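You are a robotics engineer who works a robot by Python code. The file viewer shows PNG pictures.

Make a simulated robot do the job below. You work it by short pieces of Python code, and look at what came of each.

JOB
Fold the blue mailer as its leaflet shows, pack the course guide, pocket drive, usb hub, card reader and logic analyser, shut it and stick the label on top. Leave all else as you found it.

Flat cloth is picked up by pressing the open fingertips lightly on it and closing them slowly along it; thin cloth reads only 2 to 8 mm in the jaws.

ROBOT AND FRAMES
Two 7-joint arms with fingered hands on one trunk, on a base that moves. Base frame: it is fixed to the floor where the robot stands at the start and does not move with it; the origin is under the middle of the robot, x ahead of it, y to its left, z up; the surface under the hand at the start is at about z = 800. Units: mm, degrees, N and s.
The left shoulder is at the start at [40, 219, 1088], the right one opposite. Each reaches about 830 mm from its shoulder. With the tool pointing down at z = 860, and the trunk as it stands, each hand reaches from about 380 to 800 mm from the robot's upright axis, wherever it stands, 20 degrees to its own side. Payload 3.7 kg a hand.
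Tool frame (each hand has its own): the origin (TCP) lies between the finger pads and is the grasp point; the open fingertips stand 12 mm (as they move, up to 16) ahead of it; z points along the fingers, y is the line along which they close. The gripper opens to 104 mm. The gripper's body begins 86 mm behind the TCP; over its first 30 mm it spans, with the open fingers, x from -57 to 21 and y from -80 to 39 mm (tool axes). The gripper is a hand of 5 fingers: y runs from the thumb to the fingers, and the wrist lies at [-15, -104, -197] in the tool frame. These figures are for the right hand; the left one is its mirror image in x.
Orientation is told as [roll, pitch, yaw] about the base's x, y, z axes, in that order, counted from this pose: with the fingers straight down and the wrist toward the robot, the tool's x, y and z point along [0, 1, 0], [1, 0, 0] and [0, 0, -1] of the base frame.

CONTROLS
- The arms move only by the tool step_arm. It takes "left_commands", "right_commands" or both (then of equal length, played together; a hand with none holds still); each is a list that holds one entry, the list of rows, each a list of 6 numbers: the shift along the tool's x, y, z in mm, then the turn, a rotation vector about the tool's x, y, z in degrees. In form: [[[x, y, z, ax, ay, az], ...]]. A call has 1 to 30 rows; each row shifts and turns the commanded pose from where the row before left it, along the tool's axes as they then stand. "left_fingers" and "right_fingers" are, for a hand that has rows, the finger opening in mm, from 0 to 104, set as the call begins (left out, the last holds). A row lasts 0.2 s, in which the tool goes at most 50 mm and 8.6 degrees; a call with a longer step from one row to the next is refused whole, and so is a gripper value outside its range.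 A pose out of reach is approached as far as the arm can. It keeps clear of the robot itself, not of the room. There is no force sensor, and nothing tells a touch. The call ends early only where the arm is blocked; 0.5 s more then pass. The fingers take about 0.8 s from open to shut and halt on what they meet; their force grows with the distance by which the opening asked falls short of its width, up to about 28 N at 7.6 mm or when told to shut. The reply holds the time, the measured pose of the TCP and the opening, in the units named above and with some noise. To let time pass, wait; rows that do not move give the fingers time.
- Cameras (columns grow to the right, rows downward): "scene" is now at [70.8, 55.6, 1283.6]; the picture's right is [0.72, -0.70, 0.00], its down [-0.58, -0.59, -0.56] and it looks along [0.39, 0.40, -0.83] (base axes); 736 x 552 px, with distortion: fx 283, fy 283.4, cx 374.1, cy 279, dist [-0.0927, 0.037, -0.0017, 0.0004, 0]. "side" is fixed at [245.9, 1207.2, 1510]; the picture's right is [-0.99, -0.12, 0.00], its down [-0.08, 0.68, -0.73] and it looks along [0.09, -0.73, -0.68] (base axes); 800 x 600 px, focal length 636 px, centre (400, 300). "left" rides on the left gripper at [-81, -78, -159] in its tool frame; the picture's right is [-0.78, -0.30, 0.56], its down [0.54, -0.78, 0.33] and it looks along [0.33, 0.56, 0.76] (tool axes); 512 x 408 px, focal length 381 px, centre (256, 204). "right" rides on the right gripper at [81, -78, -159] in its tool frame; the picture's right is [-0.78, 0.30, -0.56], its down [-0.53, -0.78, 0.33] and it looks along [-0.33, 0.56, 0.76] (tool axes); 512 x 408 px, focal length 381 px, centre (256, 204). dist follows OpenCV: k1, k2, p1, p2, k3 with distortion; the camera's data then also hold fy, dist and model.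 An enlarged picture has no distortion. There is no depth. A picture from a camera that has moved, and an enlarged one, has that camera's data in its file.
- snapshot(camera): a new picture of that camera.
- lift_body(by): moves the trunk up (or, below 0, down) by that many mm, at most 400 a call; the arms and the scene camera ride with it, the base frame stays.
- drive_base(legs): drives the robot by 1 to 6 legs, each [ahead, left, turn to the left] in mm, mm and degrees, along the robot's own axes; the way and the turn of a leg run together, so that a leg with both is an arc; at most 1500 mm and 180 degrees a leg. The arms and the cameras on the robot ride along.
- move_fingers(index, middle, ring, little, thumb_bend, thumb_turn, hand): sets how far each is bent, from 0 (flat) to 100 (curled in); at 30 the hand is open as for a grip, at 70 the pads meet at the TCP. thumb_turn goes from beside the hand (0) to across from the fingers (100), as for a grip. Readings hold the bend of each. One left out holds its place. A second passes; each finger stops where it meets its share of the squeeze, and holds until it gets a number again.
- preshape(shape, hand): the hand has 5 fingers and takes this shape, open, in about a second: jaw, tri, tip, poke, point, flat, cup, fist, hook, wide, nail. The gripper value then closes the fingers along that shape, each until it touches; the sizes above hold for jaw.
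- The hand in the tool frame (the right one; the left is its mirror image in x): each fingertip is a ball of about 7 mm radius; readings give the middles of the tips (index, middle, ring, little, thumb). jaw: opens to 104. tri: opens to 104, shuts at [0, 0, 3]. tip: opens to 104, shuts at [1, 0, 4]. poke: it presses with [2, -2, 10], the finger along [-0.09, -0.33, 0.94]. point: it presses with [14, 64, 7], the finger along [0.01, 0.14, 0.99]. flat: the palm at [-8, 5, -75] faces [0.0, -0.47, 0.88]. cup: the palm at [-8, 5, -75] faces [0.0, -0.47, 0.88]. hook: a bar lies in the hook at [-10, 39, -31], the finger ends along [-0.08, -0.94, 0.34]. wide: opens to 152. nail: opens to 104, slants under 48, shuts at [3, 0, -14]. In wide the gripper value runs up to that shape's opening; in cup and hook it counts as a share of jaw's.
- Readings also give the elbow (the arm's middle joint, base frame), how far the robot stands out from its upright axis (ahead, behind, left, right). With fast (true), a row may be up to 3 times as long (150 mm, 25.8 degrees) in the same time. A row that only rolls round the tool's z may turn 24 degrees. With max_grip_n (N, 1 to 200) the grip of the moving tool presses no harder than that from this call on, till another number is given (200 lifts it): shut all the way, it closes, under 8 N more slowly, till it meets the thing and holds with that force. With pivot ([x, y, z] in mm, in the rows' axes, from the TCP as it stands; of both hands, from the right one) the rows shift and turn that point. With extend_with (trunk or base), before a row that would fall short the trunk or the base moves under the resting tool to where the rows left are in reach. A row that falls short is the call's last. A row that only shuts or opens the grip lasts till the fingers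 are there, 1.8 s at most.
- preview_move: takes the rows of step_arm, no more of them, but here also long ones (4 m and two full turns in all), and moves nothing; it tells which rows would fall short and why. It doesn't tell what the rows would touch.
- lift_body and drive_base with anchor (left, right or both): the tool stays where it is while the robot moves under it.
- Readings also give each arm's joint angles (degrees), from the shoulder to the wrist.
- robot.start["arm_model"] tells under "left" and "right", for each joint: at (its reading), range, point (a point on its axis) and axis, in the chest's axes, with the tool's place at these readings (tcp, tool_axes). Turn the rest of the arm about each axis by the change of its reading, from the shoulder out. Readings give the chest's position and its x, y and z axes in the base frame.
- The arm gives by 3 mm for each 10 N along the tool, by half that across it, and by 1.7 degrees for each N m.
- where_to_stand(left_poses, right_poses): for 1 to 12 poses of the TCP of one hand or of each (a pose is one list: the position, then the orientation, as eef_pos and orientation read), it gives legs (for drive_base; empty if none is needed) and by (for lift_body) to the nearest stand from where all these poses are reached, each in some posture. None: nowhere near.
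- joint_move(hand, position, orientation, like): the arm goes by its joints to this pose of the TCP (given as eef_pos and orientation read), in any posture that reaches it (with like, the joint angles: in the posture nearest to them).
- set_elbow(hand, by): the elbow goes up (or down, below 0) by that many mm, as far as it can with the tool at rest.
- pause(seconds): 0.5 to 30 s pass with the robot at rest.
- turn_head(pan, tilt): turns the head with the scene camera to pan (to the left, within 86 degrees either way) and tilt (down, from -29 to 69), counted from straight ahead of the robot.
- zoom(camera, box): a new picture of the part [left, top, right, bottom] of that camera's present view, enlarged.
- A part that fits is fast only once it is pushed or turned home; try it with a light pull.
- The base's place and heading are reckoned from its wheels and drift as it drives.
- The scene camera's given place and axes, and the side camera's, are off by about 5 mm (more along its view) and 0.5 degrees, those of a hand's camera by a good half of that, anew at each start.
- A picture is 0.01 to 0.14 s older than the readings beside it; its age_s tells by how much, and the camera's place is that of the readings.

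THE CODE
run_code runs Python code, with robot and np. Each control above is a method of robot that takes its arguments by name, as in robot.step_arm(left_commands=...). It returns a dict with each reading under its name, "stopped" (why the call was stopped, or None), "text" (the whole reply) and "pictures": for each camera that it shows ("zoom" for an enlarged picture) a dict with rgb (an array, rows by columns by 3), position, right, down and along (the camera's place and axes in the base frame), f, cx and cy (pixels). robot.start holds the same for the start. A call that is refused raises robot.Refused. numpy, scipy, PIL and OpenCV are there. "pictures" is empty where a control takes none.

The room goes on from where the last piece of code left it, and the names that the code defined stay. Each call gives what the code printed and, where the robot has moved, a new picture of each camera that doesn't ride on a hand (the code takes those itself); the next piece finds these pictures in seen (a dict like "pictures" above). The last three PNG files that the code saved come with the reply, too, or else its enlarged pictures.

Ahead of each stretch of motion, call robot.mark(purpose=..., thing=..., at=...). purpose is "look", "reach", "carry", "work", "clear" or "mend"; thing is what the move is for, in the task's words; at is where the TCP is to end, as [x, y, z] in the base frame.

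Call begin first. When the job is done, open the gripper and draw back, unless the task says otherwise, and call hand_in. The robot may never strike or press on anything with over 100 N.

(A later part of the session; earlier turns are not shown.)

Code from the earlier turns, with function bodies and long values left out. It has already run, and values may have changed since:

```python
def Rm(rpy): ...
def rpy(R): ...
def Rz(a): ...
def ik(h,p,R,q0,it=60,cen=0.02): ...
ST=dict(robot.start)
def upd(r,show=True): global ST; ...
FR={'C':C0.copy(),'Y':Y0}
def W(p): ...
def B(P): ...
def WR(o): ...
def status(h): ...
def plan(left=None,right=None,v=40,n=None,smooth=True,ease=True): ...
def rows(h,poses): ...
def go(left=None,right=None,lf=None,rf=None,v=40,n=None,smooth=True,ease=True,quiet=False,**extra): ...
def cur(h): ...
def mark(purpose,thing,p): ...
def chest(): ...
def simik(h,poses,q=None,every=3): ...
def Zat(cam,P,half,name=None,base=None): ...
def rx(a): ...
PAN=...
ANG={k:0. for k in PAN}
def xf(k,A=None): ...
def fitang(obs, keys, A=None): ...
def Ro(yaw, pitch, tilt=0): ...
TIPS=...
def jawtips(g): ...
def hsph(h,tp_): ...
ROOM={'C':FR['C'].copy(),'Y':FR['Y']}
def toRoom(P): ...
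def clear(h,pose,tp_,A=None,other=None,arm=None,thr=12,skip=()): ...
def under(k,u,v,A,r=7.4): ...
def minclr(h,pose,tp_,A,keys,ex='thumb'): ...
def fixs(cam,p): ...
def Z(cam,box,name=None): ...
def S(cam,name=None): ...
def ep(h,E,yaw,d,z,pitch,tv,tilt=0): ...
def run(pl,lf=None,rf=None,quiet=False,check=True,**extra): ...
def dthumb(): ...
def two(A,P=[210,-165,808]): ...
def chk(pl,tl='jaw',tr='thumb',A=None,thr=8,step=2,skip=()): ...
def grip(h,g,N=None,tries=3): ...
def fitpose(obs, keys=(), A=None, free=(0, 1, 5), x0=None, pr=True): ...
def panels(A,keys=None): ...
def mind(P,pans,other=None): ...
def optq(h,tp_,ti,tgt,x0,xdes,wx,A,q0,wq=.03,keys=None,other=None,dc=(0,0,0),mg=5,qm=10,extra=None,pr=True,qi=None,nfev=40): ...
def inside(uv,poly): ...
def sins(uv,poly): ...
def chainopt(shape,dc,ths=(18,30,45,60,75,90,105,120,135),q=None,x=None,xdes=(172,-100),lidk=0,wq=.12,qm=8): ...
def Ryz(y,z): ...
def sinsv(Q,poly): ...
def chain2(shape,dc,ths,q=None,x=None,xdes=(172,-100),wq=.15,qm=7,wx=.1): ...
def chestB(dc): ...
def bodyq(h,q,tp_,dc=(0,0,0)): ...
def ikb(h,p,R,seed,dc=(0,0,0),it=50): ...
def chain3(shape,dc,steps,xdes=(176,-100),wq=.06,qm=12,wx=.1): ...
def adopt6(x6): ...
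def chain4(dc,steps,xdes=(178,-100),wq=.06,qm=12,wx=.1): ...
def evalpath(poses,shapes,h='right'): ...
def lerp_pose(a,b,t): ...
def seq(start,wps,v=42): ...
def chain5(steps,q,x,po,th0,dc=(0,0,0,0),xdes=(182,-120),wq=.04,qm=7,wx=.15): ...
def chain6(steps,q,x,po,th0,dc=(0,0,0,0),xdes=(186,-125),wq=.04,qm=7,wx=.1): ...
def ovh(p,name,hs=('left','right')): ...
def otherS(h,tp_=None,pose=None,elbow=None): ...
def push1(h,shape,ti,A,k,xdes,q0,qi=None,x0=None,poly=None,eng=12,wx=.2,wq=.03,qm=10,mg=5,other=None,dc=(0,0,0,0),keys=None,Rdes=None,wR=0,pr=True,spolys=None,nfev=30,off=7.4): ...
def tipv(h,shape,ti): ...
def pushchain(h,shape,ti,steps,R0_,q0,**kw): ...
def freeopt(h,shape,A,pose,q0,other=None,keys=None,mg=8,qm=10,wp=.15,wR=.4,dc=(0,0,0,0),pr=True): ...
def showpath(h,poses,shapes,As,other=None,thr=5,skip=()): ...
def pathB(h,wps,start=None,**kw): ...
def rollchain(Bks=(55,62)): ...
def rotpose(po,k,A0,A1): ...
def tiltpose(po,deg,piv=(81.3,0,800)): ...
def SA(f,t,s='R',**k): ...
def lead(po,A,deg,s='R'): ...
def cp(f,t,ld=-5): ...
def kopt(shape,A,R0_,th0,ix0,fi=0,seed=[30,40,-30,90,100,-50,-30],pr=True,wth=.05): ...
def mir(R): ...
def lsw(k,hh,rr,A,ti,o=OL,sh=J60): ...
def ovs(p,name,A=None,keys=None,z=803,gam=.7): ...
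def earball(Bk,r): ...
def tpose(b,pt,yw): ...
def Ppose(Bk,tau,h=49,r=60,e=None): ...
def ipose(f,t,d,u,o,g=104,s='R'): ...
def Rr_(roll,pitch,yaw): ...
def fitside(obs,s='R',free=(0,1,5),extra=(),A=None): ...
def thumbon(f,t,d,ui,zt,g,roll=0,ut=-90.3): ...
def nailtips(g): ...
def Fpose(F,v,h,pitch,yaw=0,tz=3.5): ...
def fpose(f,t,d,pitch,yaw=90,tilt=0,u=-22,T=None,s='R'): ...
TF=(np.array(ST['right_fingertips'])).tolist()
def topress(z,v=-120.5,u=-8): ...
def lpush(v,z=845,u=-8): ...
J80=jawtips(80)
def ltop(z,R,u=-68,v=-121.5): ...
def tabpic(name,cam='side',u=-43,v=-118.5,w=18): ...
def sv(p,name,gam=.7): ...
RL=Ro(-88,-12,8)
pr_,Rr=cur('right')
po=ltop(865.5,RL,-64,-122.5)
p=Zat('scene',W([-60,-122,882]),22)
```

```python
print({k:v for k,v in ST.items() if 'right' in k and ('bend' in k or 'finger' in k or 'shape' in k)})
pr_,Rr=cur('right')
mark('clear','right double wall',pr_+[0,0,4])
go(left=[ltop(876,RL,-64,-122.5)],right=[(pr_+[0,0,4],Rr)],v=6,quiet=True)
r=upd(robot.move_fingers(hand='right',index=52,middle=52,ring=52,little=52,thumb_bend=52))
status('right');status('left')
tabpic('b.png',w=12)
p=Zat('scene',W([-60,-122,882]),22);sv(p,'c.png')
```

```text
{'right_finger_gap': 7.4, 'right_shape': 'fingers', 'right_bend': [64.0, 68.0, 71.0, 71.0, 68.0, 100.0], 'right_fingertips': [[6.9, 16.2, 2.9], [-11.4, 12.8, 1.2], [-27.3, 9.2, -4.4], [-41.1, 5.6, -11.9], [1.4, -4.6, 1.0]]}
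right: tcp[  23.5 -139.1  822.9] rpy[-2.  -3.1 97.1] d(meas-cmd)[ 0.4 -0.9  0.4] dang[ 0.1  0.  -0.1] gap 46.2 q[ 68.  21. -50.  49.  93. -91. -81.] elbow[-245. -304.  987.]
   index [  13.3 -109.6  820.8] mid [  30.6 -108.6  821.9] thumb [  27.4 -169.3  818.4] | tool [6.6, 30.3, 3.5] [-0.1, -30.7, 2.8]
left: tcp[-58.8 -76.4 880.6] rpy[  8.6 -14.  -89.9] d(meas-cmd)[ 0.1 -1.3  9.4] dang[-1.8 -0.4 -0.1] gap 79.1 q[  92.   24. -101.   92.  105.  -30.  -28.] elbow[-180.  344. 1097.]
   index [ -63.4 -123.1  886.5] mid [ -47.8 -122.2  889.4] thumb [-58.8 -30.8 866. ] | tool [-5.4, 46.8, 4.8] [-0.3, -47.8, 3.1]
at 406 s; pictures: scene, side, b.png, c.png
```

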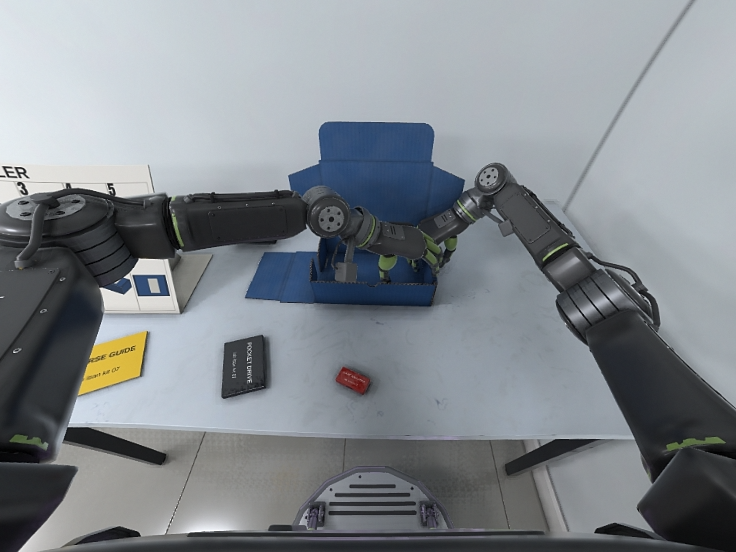

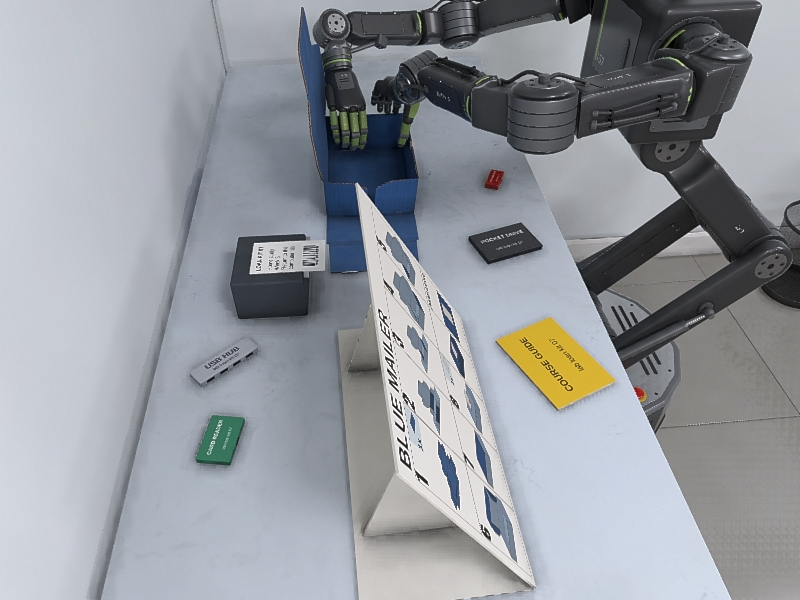

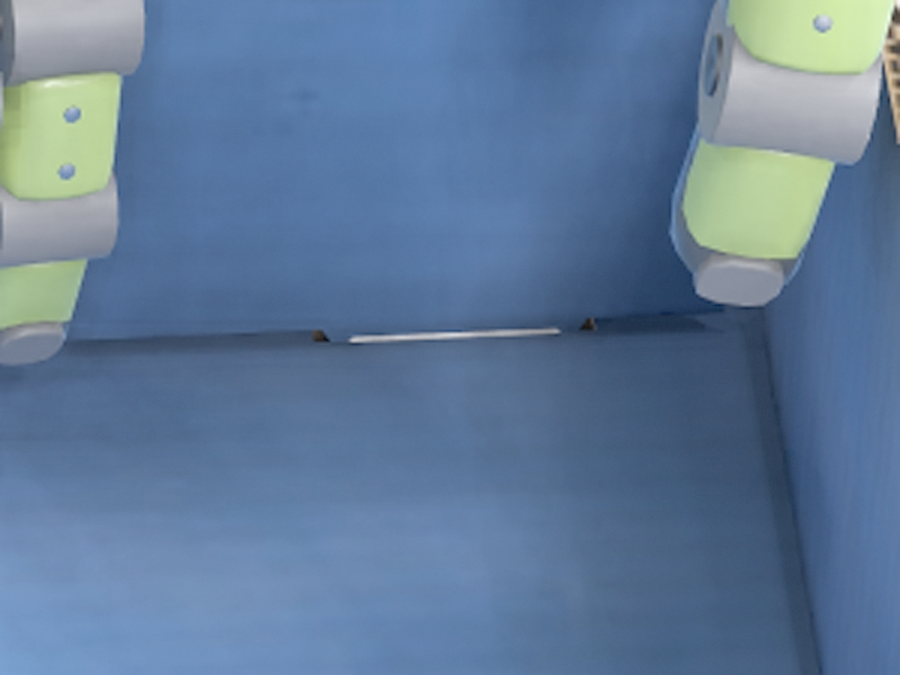

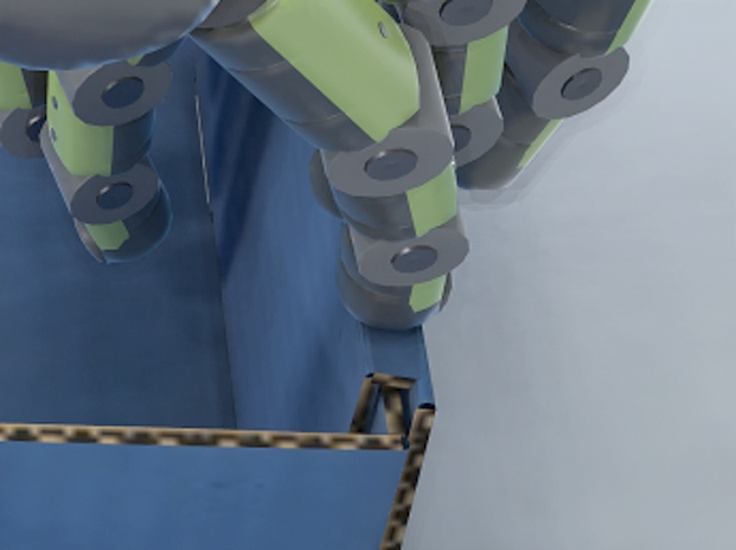

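```python
p1=Z('scene',[232,240,342,322]);sv(p1,'a.png')
p2=Z('side',[310,170,450,275]);sv(p2,'b.png')
import inspect
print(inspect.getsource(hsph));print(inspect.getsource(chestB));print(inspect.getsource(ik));print(TIPS);print(TF)
print(robot.start['arm_model']['left'])
```

```text
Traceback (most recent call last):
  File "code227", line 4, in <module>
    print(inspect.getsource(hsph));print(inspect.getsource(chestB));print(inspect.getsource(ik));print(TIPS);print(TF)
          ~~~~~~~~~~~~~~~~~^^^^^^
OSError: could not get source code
at 406 s; pictures: a.png, b.png
```

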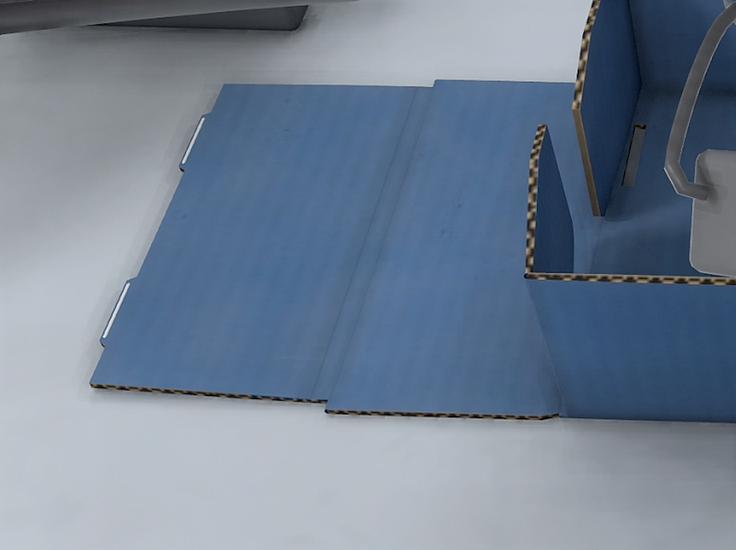

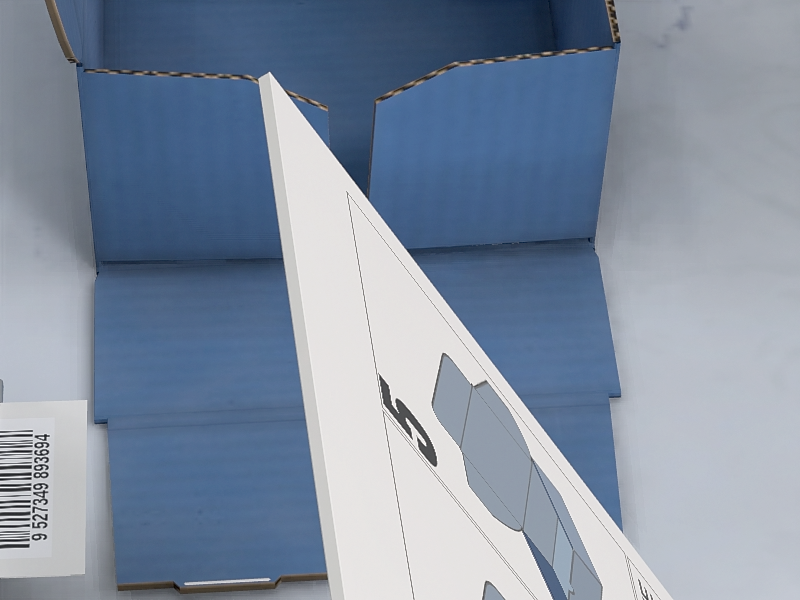

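```python
obs=[(p1,(90,383),'iL',(-75.7,287.3)),(p1,(223,84),'iL',(75.7,287.3)),(p1,(325,409),'oL',(-82.8,205)),(p1,(436,80),'oL',(82.8,205)),
(p2,(117,584),'iL',(75.7,287.3)),(p2,(621,393),'oL',(-82.8,205)),(p2,(94,419),'oL',(82.8,205))]
x6,A,_=fitpose(obs,free=(0,1,5))
adopt6(x6)
ob2=[(p1,(528,275),'eFL',(-158,123.5,801.5)),(p1,(542,125),'eFL',(-142,200.5,801.5)),(p2,(376,101),'eFL',(-142,200.5,801.5)),(p2,(612,48),'eFL',(-158,123.5,801.5)),(p2,(457,64),'eFL',(-155,175,801.5)),
(p1,(576,108),'eBL',(142,200.5,801.5)),(p1,(598,214),'eBL',(87,200.5,801.5)),(p2,(328,108),'eBL',(142,200.5,801.5)),(p2,(85,70),'eBL',(156.5,123.5,801.5))]
a=fitang(ob2,['F','eFL','Bk','eBL'])
ANG.update(a)
ovs(p1,'a.png');ovs(p2,'b.png')
print(TIPS);print(TF)
S_,N=hsph('left',J80);print(np.c_[np.round(S_),N])
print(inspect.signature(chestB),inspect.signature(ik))
print([ (j['range']) for j in robot.start['arm_model']['left']['joints']] if 'joints' in robot.start['arm_model']['left'] else robot.start['arm_model']['left'])
print(toRoom([[0,0,800]]),FR['Y']-ROOM['Y'])
```

```text
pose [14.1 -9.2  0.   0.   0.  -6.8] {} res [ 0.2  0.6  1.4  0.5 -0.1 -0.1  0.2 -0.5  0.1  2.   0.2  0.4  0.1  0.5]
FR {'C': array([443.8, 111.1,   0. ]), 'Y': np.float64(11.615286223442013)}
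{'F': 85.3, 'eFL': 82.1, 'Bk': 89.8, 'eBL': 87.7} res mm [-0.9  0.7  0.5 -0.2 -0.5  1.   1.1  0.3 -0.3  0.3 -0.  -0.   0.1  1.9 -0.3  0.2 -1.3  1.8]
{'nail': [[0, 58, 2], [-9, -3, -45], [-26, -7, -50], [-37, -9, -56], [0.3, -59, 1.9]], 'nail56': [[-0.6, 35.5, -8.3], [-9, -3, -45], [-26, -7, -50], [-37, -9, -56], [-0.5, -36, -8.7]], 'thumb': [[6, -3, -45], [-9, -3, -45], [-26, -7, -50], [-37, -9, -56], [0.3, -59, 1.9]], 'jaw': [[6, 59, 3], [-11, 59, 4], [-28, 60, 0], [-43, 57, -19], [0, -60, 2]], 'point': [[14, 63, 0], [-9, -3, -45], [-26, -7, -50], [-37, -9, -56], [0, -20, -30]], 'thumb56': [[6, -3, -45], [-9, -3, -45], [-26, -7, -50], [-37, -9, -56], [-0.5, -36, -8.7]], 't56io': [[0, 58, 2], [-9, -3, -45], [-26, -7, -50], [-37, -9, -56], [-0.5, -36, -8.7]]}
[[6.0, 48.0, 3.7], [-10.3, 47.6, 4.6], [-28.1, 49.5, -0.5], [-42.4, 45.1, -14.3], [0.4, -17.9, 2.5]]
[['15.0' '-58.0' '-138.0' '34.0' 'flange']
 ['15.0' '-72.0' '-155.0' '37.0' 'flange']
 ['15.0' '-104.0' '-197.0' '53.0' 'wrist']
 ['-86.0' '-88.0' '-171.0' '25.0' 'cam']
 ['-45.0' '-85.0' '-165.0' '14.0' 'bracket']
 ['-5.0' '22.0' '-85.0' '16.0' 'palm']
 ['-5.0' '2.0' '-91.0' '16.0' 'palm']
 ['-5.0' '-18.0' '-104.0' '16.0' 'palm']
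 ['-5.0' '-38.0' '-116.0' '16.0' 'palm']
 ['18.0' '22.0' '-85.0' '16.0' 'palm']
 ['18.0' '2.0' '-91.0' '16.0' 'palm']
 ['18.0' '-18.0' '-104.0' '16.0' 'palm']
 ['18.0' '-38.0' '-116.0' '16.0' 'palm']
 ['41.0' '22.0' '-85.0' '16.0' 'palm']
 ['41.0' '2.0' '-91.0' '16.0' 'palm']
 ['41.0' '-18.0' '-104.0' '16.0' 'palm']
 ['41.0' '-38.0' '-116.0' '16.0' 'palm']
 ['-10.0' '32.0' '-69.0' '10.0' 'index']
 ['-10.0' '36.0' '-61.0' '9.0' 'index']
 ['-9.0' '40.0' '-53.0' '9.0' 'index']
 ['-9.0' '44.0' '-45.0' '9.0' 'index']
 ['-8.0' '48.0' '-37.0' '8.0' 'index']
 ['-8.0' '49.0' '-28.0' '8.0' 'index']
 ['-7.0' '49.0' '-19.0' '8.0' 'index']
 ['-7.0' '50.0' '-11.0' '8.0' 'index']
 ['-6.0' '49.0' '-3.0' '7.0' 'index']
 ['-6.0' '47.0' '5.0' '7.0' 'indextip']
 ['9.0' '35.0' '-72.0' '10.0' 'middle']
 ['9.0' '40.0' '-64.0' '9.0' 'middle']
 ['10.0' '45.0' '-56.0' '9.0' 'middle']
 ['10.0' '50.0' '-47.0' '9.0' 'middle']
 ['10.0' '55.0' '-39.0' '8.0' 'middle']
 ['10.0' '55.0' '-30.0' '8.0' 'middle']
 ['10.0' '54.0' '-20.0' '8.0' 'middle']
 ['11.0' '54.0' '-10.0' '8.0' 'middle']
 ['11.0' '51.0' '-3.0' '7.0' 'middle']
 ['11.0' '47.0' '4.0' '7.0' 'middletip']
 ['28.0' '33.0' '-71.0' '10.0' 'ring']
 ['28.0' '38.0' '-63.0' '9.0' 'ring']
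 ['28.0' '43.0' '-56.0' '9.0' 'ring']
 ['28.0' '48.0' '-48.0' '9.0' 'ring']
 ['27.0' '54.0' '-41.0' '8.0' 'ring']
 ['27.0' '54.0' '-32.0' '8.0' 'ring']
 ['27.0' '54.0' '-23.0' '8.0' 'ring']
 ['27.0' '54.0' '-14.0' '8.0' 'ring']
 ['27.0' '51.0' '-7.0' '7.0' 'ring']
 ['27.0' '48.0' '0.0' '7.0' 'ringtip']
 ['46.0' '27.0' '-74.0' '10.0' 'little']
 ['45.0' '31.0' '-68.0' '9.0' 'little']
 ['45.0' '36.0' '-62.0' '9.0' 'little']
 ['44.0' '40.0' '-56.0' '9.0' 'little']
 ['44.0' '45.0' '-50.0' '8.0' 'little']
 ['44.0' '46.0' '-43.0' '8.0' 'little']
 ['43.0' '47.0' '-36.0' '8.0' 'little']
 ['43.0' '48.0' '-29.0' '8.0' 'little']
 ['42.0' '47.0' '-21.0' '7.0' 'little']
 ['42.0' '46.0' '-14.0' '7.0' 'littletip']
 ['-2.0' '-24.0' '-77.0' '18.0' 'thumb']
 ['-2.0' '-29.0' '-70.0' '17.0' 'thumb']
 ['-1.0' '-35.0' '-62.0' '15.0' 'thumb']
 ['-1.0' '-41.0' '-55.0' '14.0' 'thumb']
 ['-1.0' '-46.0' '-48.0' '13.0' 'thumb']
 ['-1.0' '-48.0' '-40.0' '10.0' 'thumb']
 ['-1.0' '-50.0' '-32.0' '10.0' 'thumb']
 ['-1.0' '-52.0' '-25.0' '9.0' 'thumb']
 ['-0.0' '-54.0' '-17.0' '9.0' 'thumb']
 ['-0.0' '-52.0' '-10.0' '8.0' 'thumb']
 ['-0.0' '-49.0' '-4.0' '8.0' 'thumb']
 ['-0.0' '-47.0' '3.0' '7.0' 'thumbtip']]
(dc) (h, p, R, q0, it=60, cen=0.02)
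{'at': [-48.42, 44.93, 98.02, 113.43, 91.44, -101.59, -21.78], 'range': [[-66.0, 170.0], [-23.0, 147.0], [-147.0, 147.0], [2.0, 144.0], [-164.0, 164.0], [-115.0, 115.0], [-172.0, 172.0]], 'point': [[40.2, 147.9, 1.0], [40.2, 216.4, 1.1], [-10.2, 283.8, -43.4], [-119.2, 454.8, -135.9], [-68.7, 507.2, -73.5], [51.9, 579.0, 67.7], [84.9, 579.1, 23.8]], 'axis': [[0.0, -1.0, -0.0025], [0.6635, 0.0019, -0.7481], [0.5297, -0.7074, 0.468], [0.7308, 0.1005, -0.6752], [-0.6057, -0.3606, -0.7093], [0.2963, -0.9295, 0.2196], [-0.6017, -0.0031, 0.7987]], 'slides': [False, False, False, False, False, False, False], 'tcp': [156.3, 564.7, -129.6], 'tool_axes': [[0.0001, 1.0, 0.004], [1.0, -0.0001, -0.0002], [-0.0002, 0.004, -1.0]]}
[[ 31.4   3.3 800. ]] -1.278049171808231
at 406 s; pictures: a.png, b.png
```

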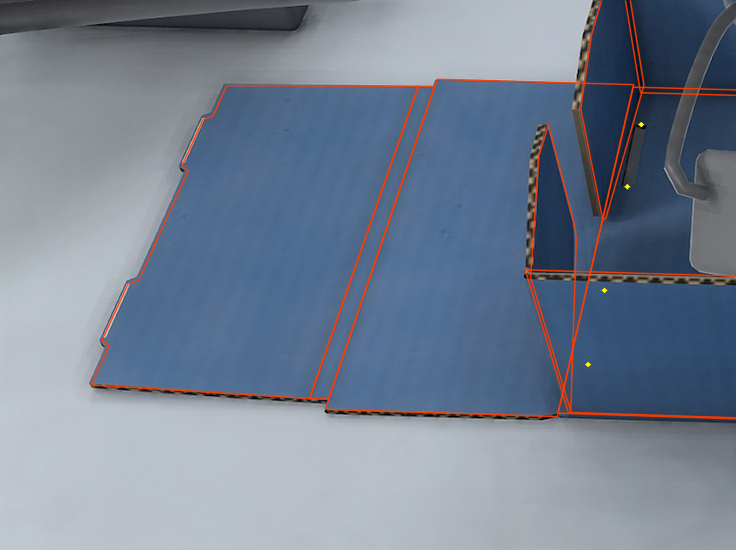

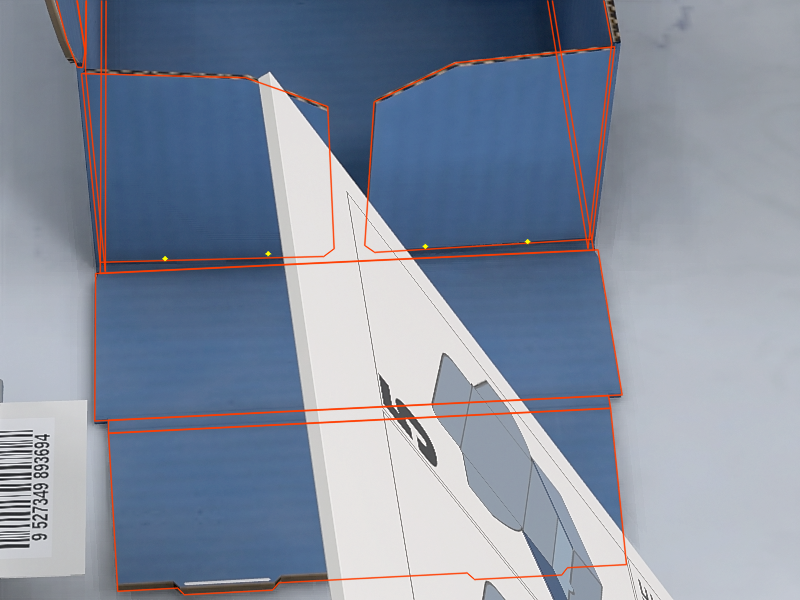

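```python
import copy
FR_now=copy.deepcopy(FR)
def setFR(u,v,yaw):
    FR['C']=ROOM['C']+Rz(ROOM['Y'])@np.array([u,v,0.]);FR['Y']=ROOM['Y']+yaw
def resetFR(): FR.update(copy.deepcopy(FR_now))
def rollR(po,deg,piv=(0,-128,800)):
    T=rx(deg);R=Rm(po[1]) if np.shape(po[1])==(3,) else po[1];piv=np.array(piv,float);return T@(np.array(po[0])-piv)+piv,T@R
print(rx(10)@[0,1,0])
c,Rc=chest();print('chest room',toRoom([B(c)]))
def keyL(yaw=-90,tilt=0):
    K=[]
    po=fpose(0,0,55,-58,yaw,tilt,u=-25,s='L');K.append(rollR(po,14))
    for f,t,pi in [(35,0,-44),(60,0,-35),(88,5,-25),(88,50,-20),(88,90,-20),(89,130,-15)]: K.append(fpose(f,t,60,pi,yaw,tilt,u=-25,s='L'))
    K.append((np.array([-15,123,823.]),Ro(-90,-3,0)))
    return K
for (u,v,y,dx,dy) in [(31,3,-1,0,0),(20,-80,10,70,-60),(20,-110,10,70,-90),(20,-110,20,70,-70),(30,-80,20,70,-30)]:
    setFR(u,v,y);dc=Rz(-y)@np.array([dx,dy,0.]);print('--- box',u,v,y,'base shift',dx,dy)
    q=np.array([60,40,-60,90,90,-40,-30.])
    for po in keyL():
        q,e,mg,Pj=ikb('left',po[0],po[1],q,dc)
        cl=clear('left',po,TF,arm=(Pj[3],Pj[5]),thr=25,skip=list(PAN))
        print('L',np.round(po[0]),'err %.0f mg %.0f'%(e,mg),np.round(q),'elb',np.round(Pj[3]),cl)
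    q=np.array(ST['right_joint angles'])
    for d in (0,14):
        po=rollR((np.array([-15,-123.3,860]),Ro(90,-3,0)),d);q,e,mg,Pj=ikb('right',po[0],po[1],q,dc)
        print('R',np.round(po[0]),'err %.0f mg %.0f'%(e,mg),np.round(q),'elb',np.round(Pj[3]))
resetFR()
```

```text
[0.  1.  0.2]
chest room [[-524.4   -1.6 1087.8]]
--- box 31 3 -1 base shift 0 0
L [-19. 292. 854.] err 14 mg 4 [  62.   32.  -24.   22.  114. -111. -100.] elb [-279.  374.  978.] {'leaflet:forearm': -33, 'leaflet:wrist': -14, 'leaflet:bracket': -12, 'leaflet:flange': 5, 'leaflet:cam': 13, 'leaflet:palm': 17}
L [-19. 286. 843.] err 14 mg 3 [  61.   30.  -18.   22.  108. -112. -101.] elb [-278.  368.  970.] {'leaflet:forearm': -38, 'leaflet:bracket': -14, 'leaflet:wrist': -8, 'leaflet:cam': 8, 'leaflet:flange': 11, 'table:thumb': 18, 'table:thumbtip': 21}
L [-19. 247. 894.] err 0 mg 14 [  60.   35.  -30.   44.  117. -101.  -86.] elb [-290.  386.  972.] {'leaflet:wrist': -50, 'leaflet:forearm': -15, 'leaflet:flange': -10, 'leaflet:bracket': 22}
L [-19. 180. 931.] err 0 mg 24 [ 64.  36. -39.  63. 114. -91. -70.] elb [-285.  387.  986.] {'leaflet:wrist': 15}
L [-19. 134. 921.] err 0 mg 30 [ 65.  33. -44.  68. 110. -85. -64.] elb [-275.  375.  987.] {}
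L [-19. 111. 884.] err 0 mg 33 [ 61.  31. -45.  68. 108. -82. -66.] elb [-277.  363.  967.] {}
L [-19. 117. 844.] err 0 mg 35 [ 60.  31. -48.  68. 104. -80. -67.] elb [-279.  362.  961.] {}
L [-15. 123. 823.] err 0 mg 36 [ 66.  30. -59.  68.  99. -79. -63.] elb [-266.  357.  983.] {'table:thumbtip': 12, 'table:middletip': 14, 'table:indextip': 15, 'table:thumb': 16, 'table:ringtip': 19, 'table:middle': 21, 'table:index': 22}
R [ -15. -123.  860.] err 0 mg 36 [ 68.  34. -57.  75.  99. -79. -54.] elb [-245. -388.  993.]
R [ -15. -138.  859.] err 0 mg 36 [ 59.  36. -46.  73. 107. -79. -64.] elb [-268. -401.  961.]
--- box 20 -80 10 base shift 70 -60
L [-19. 292. 854.] err 0 mg 29 [ 11.  45.   3.  89. 124. -86. -77.] elb [-293.  520.  874.] {'leaflet:wrist': -5}
L [-19. 286. 843.] err 0 mg 27 [ 11.  42.   4.  88. 121. -88. -77.] elb [-293.  508.  862.] {'leaflet:wrist': -10, 'table:forearm': 15, 'table:elbow': 16, 'table:thumb': 18, 'table:thumbtip': 21}
L [-19. 247. 894.] err 0 mg 35 [ 19.  47.  -3. 101. 116. -80. -61.] elb [-267.  522.  889.] {}
L [-19. 180. 931.] err 0 mg 36 [ 38.  49. -22. 108. 107. -74. -43.] elb [-211.  516.  930.] {}
L [-19. 134. 921.] err 0 mg 35 [ 47.  46. -35. 109. 100. -70. -36.] elb [-181.  498.  945.] {}
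L [-19. 111. 884.] err 0 mg 36 [ 45.  44. -39. 108.  96. -65. -37.] elb [-181.  487.  931.] {}
L [-19. 117. 844.] err 0 mg 37 [ 45.  44. -45. 107.  93. -64. -38.] elb [-182.  489.  931.] {}
L [-15. 123. 823.] err 0 mg 39 [ 55.  43. -57. 105.  87. -68. -31.] elb [-157.  479.  958.] {'table:thumbtip': 12, 'table:middletip': 14, 'table:indextip': 15, 'table:thumb': 16, 'table:ringtip': 19, 'table:middle': 21, 'table:index': 22}
R [ -15. -123.  860.] err 0 mg 32 [ 66.  42. -59.  86. 105. -83. -60.] elb [-262. -357.  995.]
R [ -15. -138.  859.] err 0 mg 31 [ 57.  43. -49.  80. 114. -84. -71.] elb [-282. -360.  967.]
--- box 20 -110 10 base shift 70 -90
L [-19. 292. 854.] err 0 mg 29 [ 11.  45.   3.  89. 124. -86. -77.] elb [-293.  520.  874.] {'leaflet:wrist': 7}
L [-19. 286. 843.] err 0 mg 27 [ 11.  42.   4.  88. 121. -88. -77.] elb [-293.  508.  862.] {'leaflet:wrist': 7, 'table:forearm': 15, 'table:elbow': 16, 'table:thumb': 18, 'table:thumbtip': 21}
L [-19. 247. 894.] err 0 mg 35 [ 19.  47.  -3. 101. 116. -80. -61.] elb [-267.  522.  889.] {}
L [-19. 180. 931.] err 0 mg 36 [ 38.  49. -22. 108. 107. -74. -43.] elb [-211.  516.  930.] {}
L [-19. 134. 921.] err 0 mg 35 [ 47.  46. -35. 109. 100. -70. -36.] elb [-181.  498.  945.] {}
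L [-19. 111. 884.] err 0 mg 36 [ 45.  44. -39. 108.  96. -65. -37.] elb [-181.  487.  931.] {}
L [-19. 117. 844.] err 0 mg 37 [ 45.  44. -45. 107.  93. -64. -38.] elb [-182.  489.  931.] {}
L [-15. 123. 823.] err 0 mg 39 [ 55.  43. -57. 105.  87. -68. -31.] elb [-157.  479.  958.] {'table:thumbtip': 12, 'table:middletip': 14, 'table:indextip': 15, 'table:thumb': 16, 'table:ringtip': 19, 'table:middle': 21, 'table:index': 22}
R [ -15. -123.  860.] err 0 mg 32 [ 66.  42. -59.  86. 105. -83. -60.] elb [-262. -357.  995.]
R [ -15. -138.  859.] err 0 mg 31 [ 57.  43. -49.  80. 114. -84. -71.] elb [-282. -360.  967.]
--- box 20 -110 20 base shift 70 -70
L [-19. 292. 854.] err 0 mg 33 [ -9.  42.  15. 111. 119. -71. -70.] elb [-273.  600.  856.] {}
L [-19. 286. 843.] err 0 mg 34 [ -7.  35.  17. 110. 114. -76. -68.] elb [-277.  573.  833.] {'table:thumb': 18, 'table:forearm': 19, 'table:thumbtip': 21}
L [-19. 247. 894.] err 0 mg 24 [  3.  45.   7. 120. 106. -69. -48.] elb [-223.  593.  867.] {}
L [-19. 180. 931.] err 0 mg 20 [ 31.  51. -20. 124.  94. -64. -25.] elb [-132.  579.  921.] {}
L [-19. 134. 921.] err 0 mg 22 [ 44.  47. -37. 122.  86. -63. -15.] elb [-92. 547. 940.] {}
L [-19. 111. 884.] err 0 mg 25 [ 44.  45. -43. 119.  81. -57. -16.] elb [-92. 537. 929.] {}
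L [-19. 117. 844.] err 0 mg 27 [ 44.  45. -49. 117.  78. -57. -17.] elb [-92. 538. 930.] {}
L [-15. 123. 823.] err 0 mg 30 [ 54.  43. -59. 114.  75. -64. -10.] elb [-66. 517. 954.] {'table:thumbtip': 12, 'table:middletip': 14, 'table:indextip': 15, 'table:thumb': 16, 'table:ringtip': 19, 'table:middle': 21, 'table:index': 22}
R [ -15. -123.  860.] err 0 mg 25 [ 72.  38. -64.  73. 111. -90. -76.] elb [-288. -277. 1013.]
R [ -15. -138.  859.] err 0 mg 20 [ 67.  37. -57.  62. 119. -95. -85.] elb [-291. -272.  992.]
--- box 30 -80 20 base shift 70 -30
L [-19. 292. 854.] err 0 mg 33 [ -7.  42.  12. 111. 118. -69. -69.] elb [-269.  610.  856.] {}
L [-19. 286. 843.] err 0 mg 34 [ -5.  35.  14. 110. 112. -75. -67.] elb [-274.  581.  832.] {'table:forearm': 14, 'table:thumb': 18, 'table:thumbtip': 21}
L [-19. 247. 894.] err 0 mg 24 [  6.  44.   4. 120. 104. -68. -47.] elb [-218.  600.  866.] {}
L [-19. 180. 931.] err 0 mg 22 [ 33.  49. -22. 122.  92. -64. -24.] elb [-128.  581.  920.] {}
L [-19. 134. 921.] err 0 mg 25 [ 46.  45. -39. 119.  85. -63. -15.] elb [-91. 548. 939.] {}
L [-19. 111. 884.] err 0 mg 27 [ 45.  43. -45. 117.  80. -57. -16.] elb [-91. 537. 929.] {}
L [-19. 117. 844.] err 0 mg 29 [ 46.  43. -50. 115.  77. -57. -16.] elb [-91. 538. 930.] {}
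L [-15. 123. 823.] err 0 mg 32 [ 55.  41. -61. 112.  74. -64. -10.] elb [-66. 517. 954.] {'table:thumbtip': 12, 'table:middletip': 14, 'table:indextip': 15, 'table:thumb': 16, 'table:ringtip': 19, 'table:middle': 21, 'table:index': 22}
R [ -15. -123.  860.] err 0 mg 24 [ 73.  37. -65.  69. 111. -91. -78.] elb [-290. -262. 1016.]
R [ -15. -138.  859.] err 0 mg 18 [ 68.  36. -57.  57. 119. -97. -88.] elb [-290. -256.  997.]
at 406 s; pictures: none, as the robot has not moved
```

```python
def keyL(yaw=-90,tilt=0):
    K=[]
    for b,f,t,pi in [(25,0,0,-62),(15,25,0,-50),(0,60,0,-33),(0,88,5,-25),(0,88,50,-20),(0,88,90,-20),(0,89,130,-15)]: K.append(rollR(fpose(f,t,60,pi,yaw,tilt,u=-25,s='L'),b))
    K.append((np.array([-15,123,823.]),Ro(-90,-3,0)))
    return K
for (u,v,y,dx,dy) in [(15,-45,8,0,0),(0,-45,10,0,0),(0,-60,6,0,0),(-10,-30,10,0,0)]:
    setFR(u,v,y);dc=Rz(-y)@np.array([dx,dy,0.]);print('--- box',u,v,y,'base shift',dx,dy, 'panel corner room',toRoom([[-76,290,800],[-83,205,800],[-83,-128,800]])[:,:2].round().tolist())
    q=np.array([60,40,-60,90,90,-40,-30.])
    for po in keyL():
        q,e,mg,Pj=ikb('left',po[0],po[1],q,dc)
        cl=clear('left',po,TF,arm=(Pj[3],Pj[5]),thr=35,skip=list(PAN)+['table'])
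        print('L',np.round(po[0]),np.round(rpy(po[1])),'err %.0f mg %.0f'%(e,mg),np.round(q),'elb',np.round(Pj[3]),cl)
    q=np.array(ST['right_joint angles'])
    for d in (0,25):
        po=rollR((np.array([-25,-123.3,860]),Ro(90,3,0)),d);q,e,mg,Pj=ikb('right',po[0],po[1],q,dc)
        print('R',np.round(po[0]),np.round(rpy(po[1])),'err %.0f mg %.0f'%(e,mg),np.round(q),'elb',np.round(Pj[3]))
resetFR()
```

```text
--- box 15 -45 8 base shift 0 0 panel corner room [[-101.0, 232.0], [-96.0, 146.0], [-49.0, -183.0]]
L [-19. 276. 932.] [  0. -37. -90.] err 0 mg 31 [ 40.  46. -17.  82. 120. -84. -65.] elb [-276.  530.  929.] {'leaflet:wrist': 31}
L [-19. 274. 925.] [ -0. -35. -90.] err 0 mg 30 [ 40.  44. -16.  83. 117. -85. -64.] elb [-274.  524.  923.] {'leaflet:wrist': 30}
L [-19. 248. 895.] [  0. -33. -90.] err 0 mg 33 [ 38.  41. -19.  84. 113. -82. -64.] elb [-274.  512.  911.] {'leaflet:wrist': 22}
L [-19. 180. 931.] [  0. -25. -90.] err 0 mg 39 [ 51.  39. -32.  90. 106. -76. -49.] elb [-234.  495.  944.] {}
L [-19. 134. 921.] [  0. -20. -90.] err 0 mg 42 [ 57.  36. -41.  90. 101. -73. -44.] elb [-212.  473.  957.] {}
L [-19. 111. 884.] [  0. -20. -90.] err 0 mg 46 [ 54.  33. -44.  89.  98. -69. -46.] elb [-214.  460.  941.] {}
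L [-19. 117. 844.] [  0. -15. -90.] err 0 mg 47 [ 54.  33. -48.  87.  95. -68. -47.] elb [-216.  460.  938.] {}
L [-15. 123. 823.] [  0.  -3. -90.] err 0 mg 45 [ 62.  32. -59.  85.  90. -70. -41.] elb [-196.  450.  965.] {}
R [ -25. -123.  860.] [ 0.  3. 90.] err 0 mg 29 [ 73.  37. -65.  72. 103. -86. -65.] elb [-284. -314. 1019.]
R [ -25. -149.  856.] [  0. -22.  90.] err 0 mg 23 [ 61.  37. -46.  57. 116. -92. -83.] elb [-302. -314.  974.]
--- box 0 -45 10 base shift 0 0 panel corner room [[-125.0, 227.0], [-117.0, 142.0], [-60.0, -185.0]]
L [-19. 276. 932.] [  0. -37. -90.] err 0 mg 35 [ 33.  48. -13.  91. 121. -80. -62.] elb [-268.  552.  921.] {}
L [-19. 274. 925.] [ -0. -35. -90.] err 0 mg 33 [ 33.  46. -11.  91. 116. -82. -60.] elb [-265.  543.  912.] {}
L [-19. 248. 895.] [  0. -33. -90.] err 0 mg 36 [ 32.  43. -14.  92. 112. -79. -60.] elb [-264.  532.  901.] {}
L [-19. 180. 931.] [  0. -25. -90.] err 0 mg 41 [ 47.  42. -30.  98. 104. -74. -45.] elb [-217.  514.  936.] {}
L [-19. 134. 921.] [  0. -20. -90.] err 0 mg 45 [ 54.  38. -40.  97.  98. -70. -38.] elb [-192.  491.  951.] {}
L [-19. 111. 884.] [  0. -20. -90.] err 0 mg 48 [ 52.  36. -44.  96.  95. -66. -40.] elb [-193.  479.  936.] {}
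L [-19. 117. 844.] [  0. -15. -90.] err 0 mg 49 [ 52.  36. -48.  94.  92. -66. -41.] elb [-195.  479.  934.] {}
L [-15. 123. 823.] [  0.  -3. -90.] err 0 mg 46 [ 60.  35. -59.  92.  88. -69. -35.] elb [-174.  468.  962.] {}
R [ -25. -123.  860.] [ 0.  3. 90.] err 0 mg 29 [ 73.  39. -65.  74. 104. -86. -66.] elb [-285. -311. 1019.]
R [ -25. -149.  856.] [  0. -22.  90.] err 0 mg 22 [ 61.  38. -47.  59. 117. -93. -83.] elb [-302. -309.  974.]
--- box 0 -60 6 base shift 0 0 panel corner room [[-106.0, 220.0], [-104.0, 135.0], [-69.0, -196.0]]
L [-19. 276. 932.] [  0. -37. -90.] err 0 mg 31 [ 41.  45. -19.  83. 121. -84. -65.] elb [-275.  530.  927.] {'leaflet:wrist': 30}
L [-19. 274. 925.] [ -0. -35. -90.] err 0 mg 30 [ 40.  43. -17.  84. 117. -85. -63.] elb [-274.  524.  922.] {'leaflet:wrist': 30}
L [-19. 248. 895.] [  0. -33. -90.] err 0 mg 33 [ 39.  41. -20.  85. 113. -82. -64.] elb [-273.  513.  910.] {'leaflet:wrist': 28}
L [-19. 180. 931.] [  0. -25. -90.] err 0 mg 39 [ 51.  39. -33.  91. 106. -76. -49.] elb [-232.  496.  943.] {}
L [-19. 134. 921.] [  0. -20. -90.] err 0 mg 42 [ 57.  35. -43.  92. 101. -73. -43.] elb [-210.  475.  956.] {}
L [-19. 111. 884.] [  0. -20. -90.] err 0 mg 46 [ 54.  32. -45.  90.  98. -69. -45.] elb [-212.  462.  940.] {}
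L [-19. 117. 844.] [  0. -15. -90.] err 0 mg 47 [ 54.  32. -49.  89.  95. -68. -46.] elb [-213.  462.  937.] {}
L [-15. 123. 823.] [  0.  -3. -90.] err 0 mg 45 [ 62.  31. -60.  87.  90. -70. -40.] elb [-194.  453.  965.] {}
R [ -25. -123.  860.] [ 0.  3. 90.] err 0 mg 31 [ 71.  42. -63.  79. 103. -84. -62.] elb [-276. -331. 1015.]
R [ -25. -149.  856.] [  0. -22.  90.] err 0 mg 25 [ 57.  42. -44.  66. 117. -90. -80.] elb [-301. -333.  966.]
--- box -10 -30 10 base shift 0 0 panel corner room [[-135.0, 242.0], [-127.0, 157.0], [-70.0, -170.0]]
L [-19. 276. 932.] [  0. -37. -90.] err 0 mg 34 [ 31.  50. -10.  91. 122. -81. -63.] elb [-270.  544.  922.] {}
L [-19. 274. 925.] [ -0. -35. -90.] err 0 mg 32 [ 30.  48.  -8.  92. 118. -83. -61.] elb [-268.  535.  913.] {}
L [-19. 248. 895.] [  0. -33. -90.] err 0 mg 35 [ 30.  45. -12.  93. 113. -80. -61.] elb [-267.  525.  902.] {}
L [-19. 180. 931.] [  0. -25. -90.] err 0 mg 40 [ 45.  44. -27.  99. 106. -75. -45.] elb [-220.  509.  936.] {}
L [-19. 134. 921.] [  0. -20. -90.] err 0 mg 44 [ 52.  41. -39.  99. 100. -71. -39.] elb [-194.  488.  950.] {}
L [-19. 111. 884.] [  0. -20. -90.] err 0 mg 46 [ 50.  38. -42.  98.  97. -67. -41.] elb [-195.  476.  935.] {}
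L [-19. 117. 844.] [  0. -15. -90.] err 0 mg 47 [ 50.  38. -47.  97.  93. -66. -42.] elb [-197.  477.  933.] {}
L [-15. 123. 823.] [  0.  -3. -90.] err 0 mg 46 [ 58.  38. -58.  95.  88. -69. -36.] elb [-175.  467.  961.] {}
R [ -25. -123.  860.] [ 0.  3. 90.] err 0 mg 30 [ 72.  38. -65.  78. 104. -85. -63.] elb [-278. -328. 1016.]
R [ -25. -149.  856.] [  0. -22.  90.] err 0 mg 25 [ 59.  39. -46.  64. 117. -90. -80.] elb [-301. -328.  967.]
at 406 s; pictures: none, as the robot has not moved
```

```python
def mkF(u,v,yaw): return {'C':ROOM['C']+Rz(ROOM['Y'])@np.array([u,v,0.]),'Y':ROOM['Y']+yaw}
def fromF(Fx,po):
    R=Rm(po[1]) if np.shape(po[1])==(3,) else po[1]
    return B(Rz(Fx['Y'])@np.array(po[0],float)+Fx['C']),Rz(Fx['Y']-FR['Y'])@R
FRn=mkF(10,-55,7)
J104=jawtips(104);print(J104)
def Lf(b,f,t,d,pi,u=-8,tilt=4): return rollR(fpose(f,t,d,pi-b,-90,tilt,u=u,T=J104,s='L'),b)
Lu=Lf(25,0,0,48,-38);print(Lu[0],Lu[0]+Lu[1]@tipv('left',J104,0))
Lw=(Lu[0]+[0,62,-8],Lu[1]);print('wait index',Lw[0]+Lw[1]@tipv('left',J104,0),'thumb',Lw[0]+Lw[1]@tipv('left',J104,4))
pl_,Rl=cur('left')
wps=[(pl_+[-2,4,40],Rl),(np.array([-55,60,935.]),Ro(-88,-18,8)),fromF(FRn,(Lw[0]+[-8,-80,30],Ro(-90,-32,5))),fromF(FRn,Lw)]
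poses=pathB('left',wps,v=35);print(len(poses))
showpath('left',poses,J104,None,other=otherS('right'),thr=15)
q=simik('left',[(W(p),WR(R)) for p,R in poses])
q,e,mg,Pj=ikb('left',*poses[-1],q);print(clear('left',poses[-1],J104,arm=(Pj[3],Pj[5]),thr=60))
```

```text
[[6, 59.3, 4.5], [-11, 59.3, 4.3], [-27, 60.3, 0.3], [-42, 58.3, -19.0], [0, -59.3, 3]]
[  1.5 274.8 918.6] [ -8.  225.5 951.1]
wait index [ -8.  287.5 943.1] thumb [  5.3 381.6 871.8]
14
0 [-65. -74. 884.] {'F:thumb': 4, 'sR:indextip': 5, 'F:thumbtip': 6, 'oR:indextip': 6, 'sR:middletip': 6, 'oR:middletip': 7, 'eFR:indextip': 8, 'eFR:middletip': 9, 'sR:index': 9, 'oR:index': 10, 'iR:indextip': 10, 'iR:middletip': 10, 'eFR:index': 12, 'sR:ringtip': 12, 'iR:index': 12, 'oR:ringtip': 14, 'sR:middle': 14, 'oR:middle': 15, 'iR:ringtip': 15, 'OTHER:littletip': 13}
1 [-67. -70. 910.] {'F:thumbtip': 12}
12 [-67. 266. 915.] {'leaflet:wrist': 9, 'leaflet:flange': 13}
13 [-67. 275. 911.] {'leaflet:wrist': 5, 'leaflet:flange': 10}
0 tcp [-65. -74. 884.] err 0 m 48 [ 86.  25. -91.  93.  97. -39. -24.] elb [-233.  327. 1069.] wr [ -96.   67. 1055.]
3 tcp [-62. -10. 929.] err 0 m 50 [ 75.  32. -68.  94. 100. -56. -38.] elb [-260.  365. 1022.] wr [ -82.  142. 1091.]
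6 tcp [-55.  86. 937.] err 0 m 46 [ 63.  40. -49.  90. 109. -69. -55.] elb [-302.  402.  984.] wr [ -69.  254. 1084.]
9 tcp [-63. 184. 941.] err 0 m 37 [ 48.  45. -27.  86. 116. -78. -64.] elb [-352.  428.  949.] wr [ -84.  373. 1057.]
12 tcp [-67. 266. 915.] err 0 m 23 [ 43.  45. -17.  70. 121. -92. -77.] elb [-363.  428.  936.] wr [ -82.  468. 1010.]
13 tcp [-67. 275. 911.] err 0 m 21 [ 43.  45. -16.  67. 121. -94. -78.] elb [-362.  427.  936.] wr [ -81.  478. 1003.]
{'leaflet:wrist': 5, 'leaflet:flange': 10, 'leaflet:palm': 26, 'leaflet:forearm': 49}
at 406 s; pictures: none, as the robot has not moved
```

```python
FRn=mkF(12,-60,9)
def Lf(b,f,t,d,pi,u=-14,tilt=8,yaw=-86): 
    # orientation given in the untipped frame; ball placed under the tipped panel
    R=Ro(yaw,pi,tilt);A=SA(f,t,'L');T=rx(b);piv=np.array([0,-128,800.])
    ball=T@(under('iL',u,211.5+d,A)-piv)+piv;nrm=T@xf('iL',A)[0][:,2]
    tv=[tipv('left',J104,i) for i in range(3)];k=int(np.argmax([(R@x)@nrm for x in tv]))
    return (ball-R@tv[k]-(R@(tv[0]-tv[k]))*[1,0,0],R)
Lu=Lf(25,0,0,48,-38);print(Lu[0],Lu[0]+np.array([tipv('left',J104,i) for i in range(5)])@Lu[1].T)
Lw=(Lu[0]+[0,60,-4],Lu[1])
wps=[(pl_+[0,3,42],Rl),(np.array([-55,60,938.]),Ro(-88,-18,8)),fromF(FRn,(Lw[0]+[-8,-80,28],Ro(-87,-32,8))),fromF(FRn,Lw)]
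poses=pathB('left',wps,v=35);print(len(poses))
showpath('left',poses,J104,None,other=otherS('right'),thr=10)
q=simik('left',[(W(p),WR(R)) for p,R in poses])
q,e,mg,Pj=ikb('left',*poses[-1],q);print(clear('left',poses[-1],J104,arm=(Pj[3],Pj[5]),thr=60))
print(robot.preview_move(left_commands=[rows('left',plan(left=wps,v=35)['left'])])['text'][:400])
```

```text
[ -6.9 272.  916.3] [[-14.  222.2 948.6]
 [  2.8 223.5 951.1]
 [ 17.9 226.3 957.1]
 [ 29.9 240.8 972.9]
 [ -4.6 316.8 877.4]]
13
0 [-65. -74. 885.] {'F:thumb': 4, 'sR:indextip': 6, 'F:thumbtip': 7, 'oR:indextip': 7, 'sR:middletip': 7, 'oR:middletip': 8, 'eFR:indextip': 9, 'sR:index': 10, 'OTHER:littletip': 13}
0 tcp [-65. -74. 885.] err 0 m 48 [ 86.  25. -91.  93.  97. -39. -24.] elb [-233.  326. 1069.] wr [ -96.   67. 1056.]
3 tcp [-59.  -7. 933.] err 0 m 51 [ 75.  32. -67.  93. 101. -57. -39.] elb [-261.  365. 1023.] wr [ -79.  146. 1095.]
6 tcp [-59.  96. 939.] err 0 m 48 [ 60.  42. -47.  93. 109. -67. -54.] elb [-314.  413.  980.] wr [ -81.  267. 1082.]
9 tcp [-79. 198. 939.] err 0 m 43 [ 38.  49. -19.  95. 116. -72. -63.] elb [-391.  443.  933.] wr [-125.  389. 1046.]
12 tcp [-84. 262. 912.] err 0 m 31 [ 29.  45.  -4.  85. 117. -84. -73.] elb [-407.  431.  904.] wr [-132.  461. 1003.]
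{'leaflet:flange': 48, 'leaflet:wrist': 50, 'table:elbow': 54, 'leaflet:palm': 54}
every row is in reach
left fingertips at the last pose, as now bent (base frame): [[316.0, 312.0, 938.0], [331.0, 319.0, 940.0], [344.0, 328.0, 945.0], [353.0, 341.0, 960.0], [296.0, 385.0, 880.0]]
at 406 s; pictures: scene, side
```

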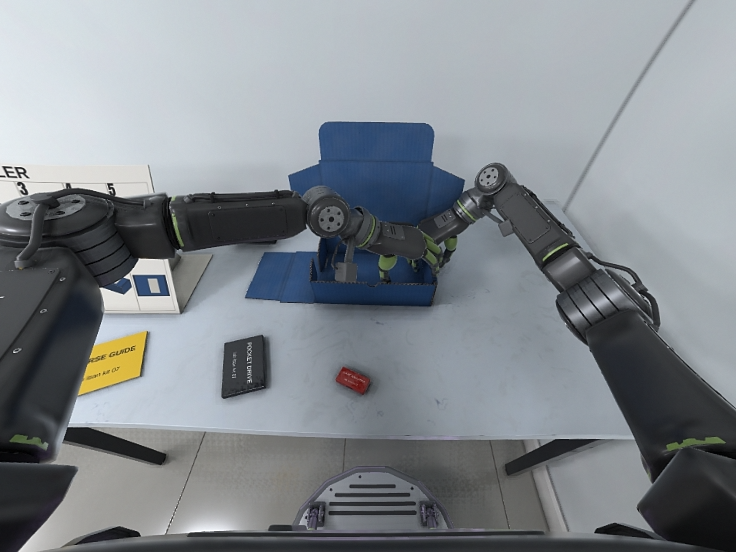

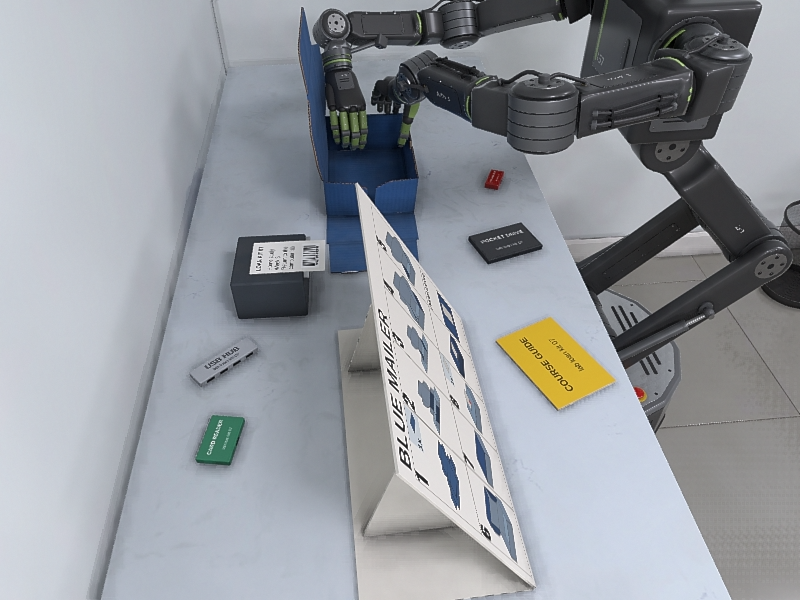

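```python
mark('reach','left side panel',wps[-1][0])
go(left=wps,v=42)
tabpic('a.png',w=30,u=0)
p=Zat('scene',W([-20,-122,842]),50);sv(p,'b.png')
status('right')
```

```text
left: tcp[-84.4 261.5 911.3] rpy[  9.8 -38.1 -81.8] d(meas-cmd)[-0.4 -0.2 -1. ] dang[-0.   0.3 -0. ] gap 79.0 q[ 56.  69. -60.  85. 154. -62. -95.] elbow[-426.  496. 1028.]
   index [-83.1 220.9 935.7] mid [-68.  225.3 938.2] thumb [-89.2 296.9 879.4] | tool [-5.4, 46.8, 4.8] [-0.3, -47.8, 3.1]
right: tcp[  25.  -127.   822.6] rpy[ -2.   -3.  103.8] d(meas-cmd)[0.9 0.  0.1] dang[ 0.   0.  -0.2] gap 46.6 q[ 68.  21. -50.  49.  93. -90. -82.] elbow[-221. -324.  986.]
   index [ 11.4 -98.9 820.5] mid [ 28.5 -94.  821.2] thumb [  32.4 -156.6  818.2] | tool [6.6, 30.3, 3.5] [-0.1, -30.7, 2.8]
at 410 s; pictures: scene, side, a.png, b.png
```

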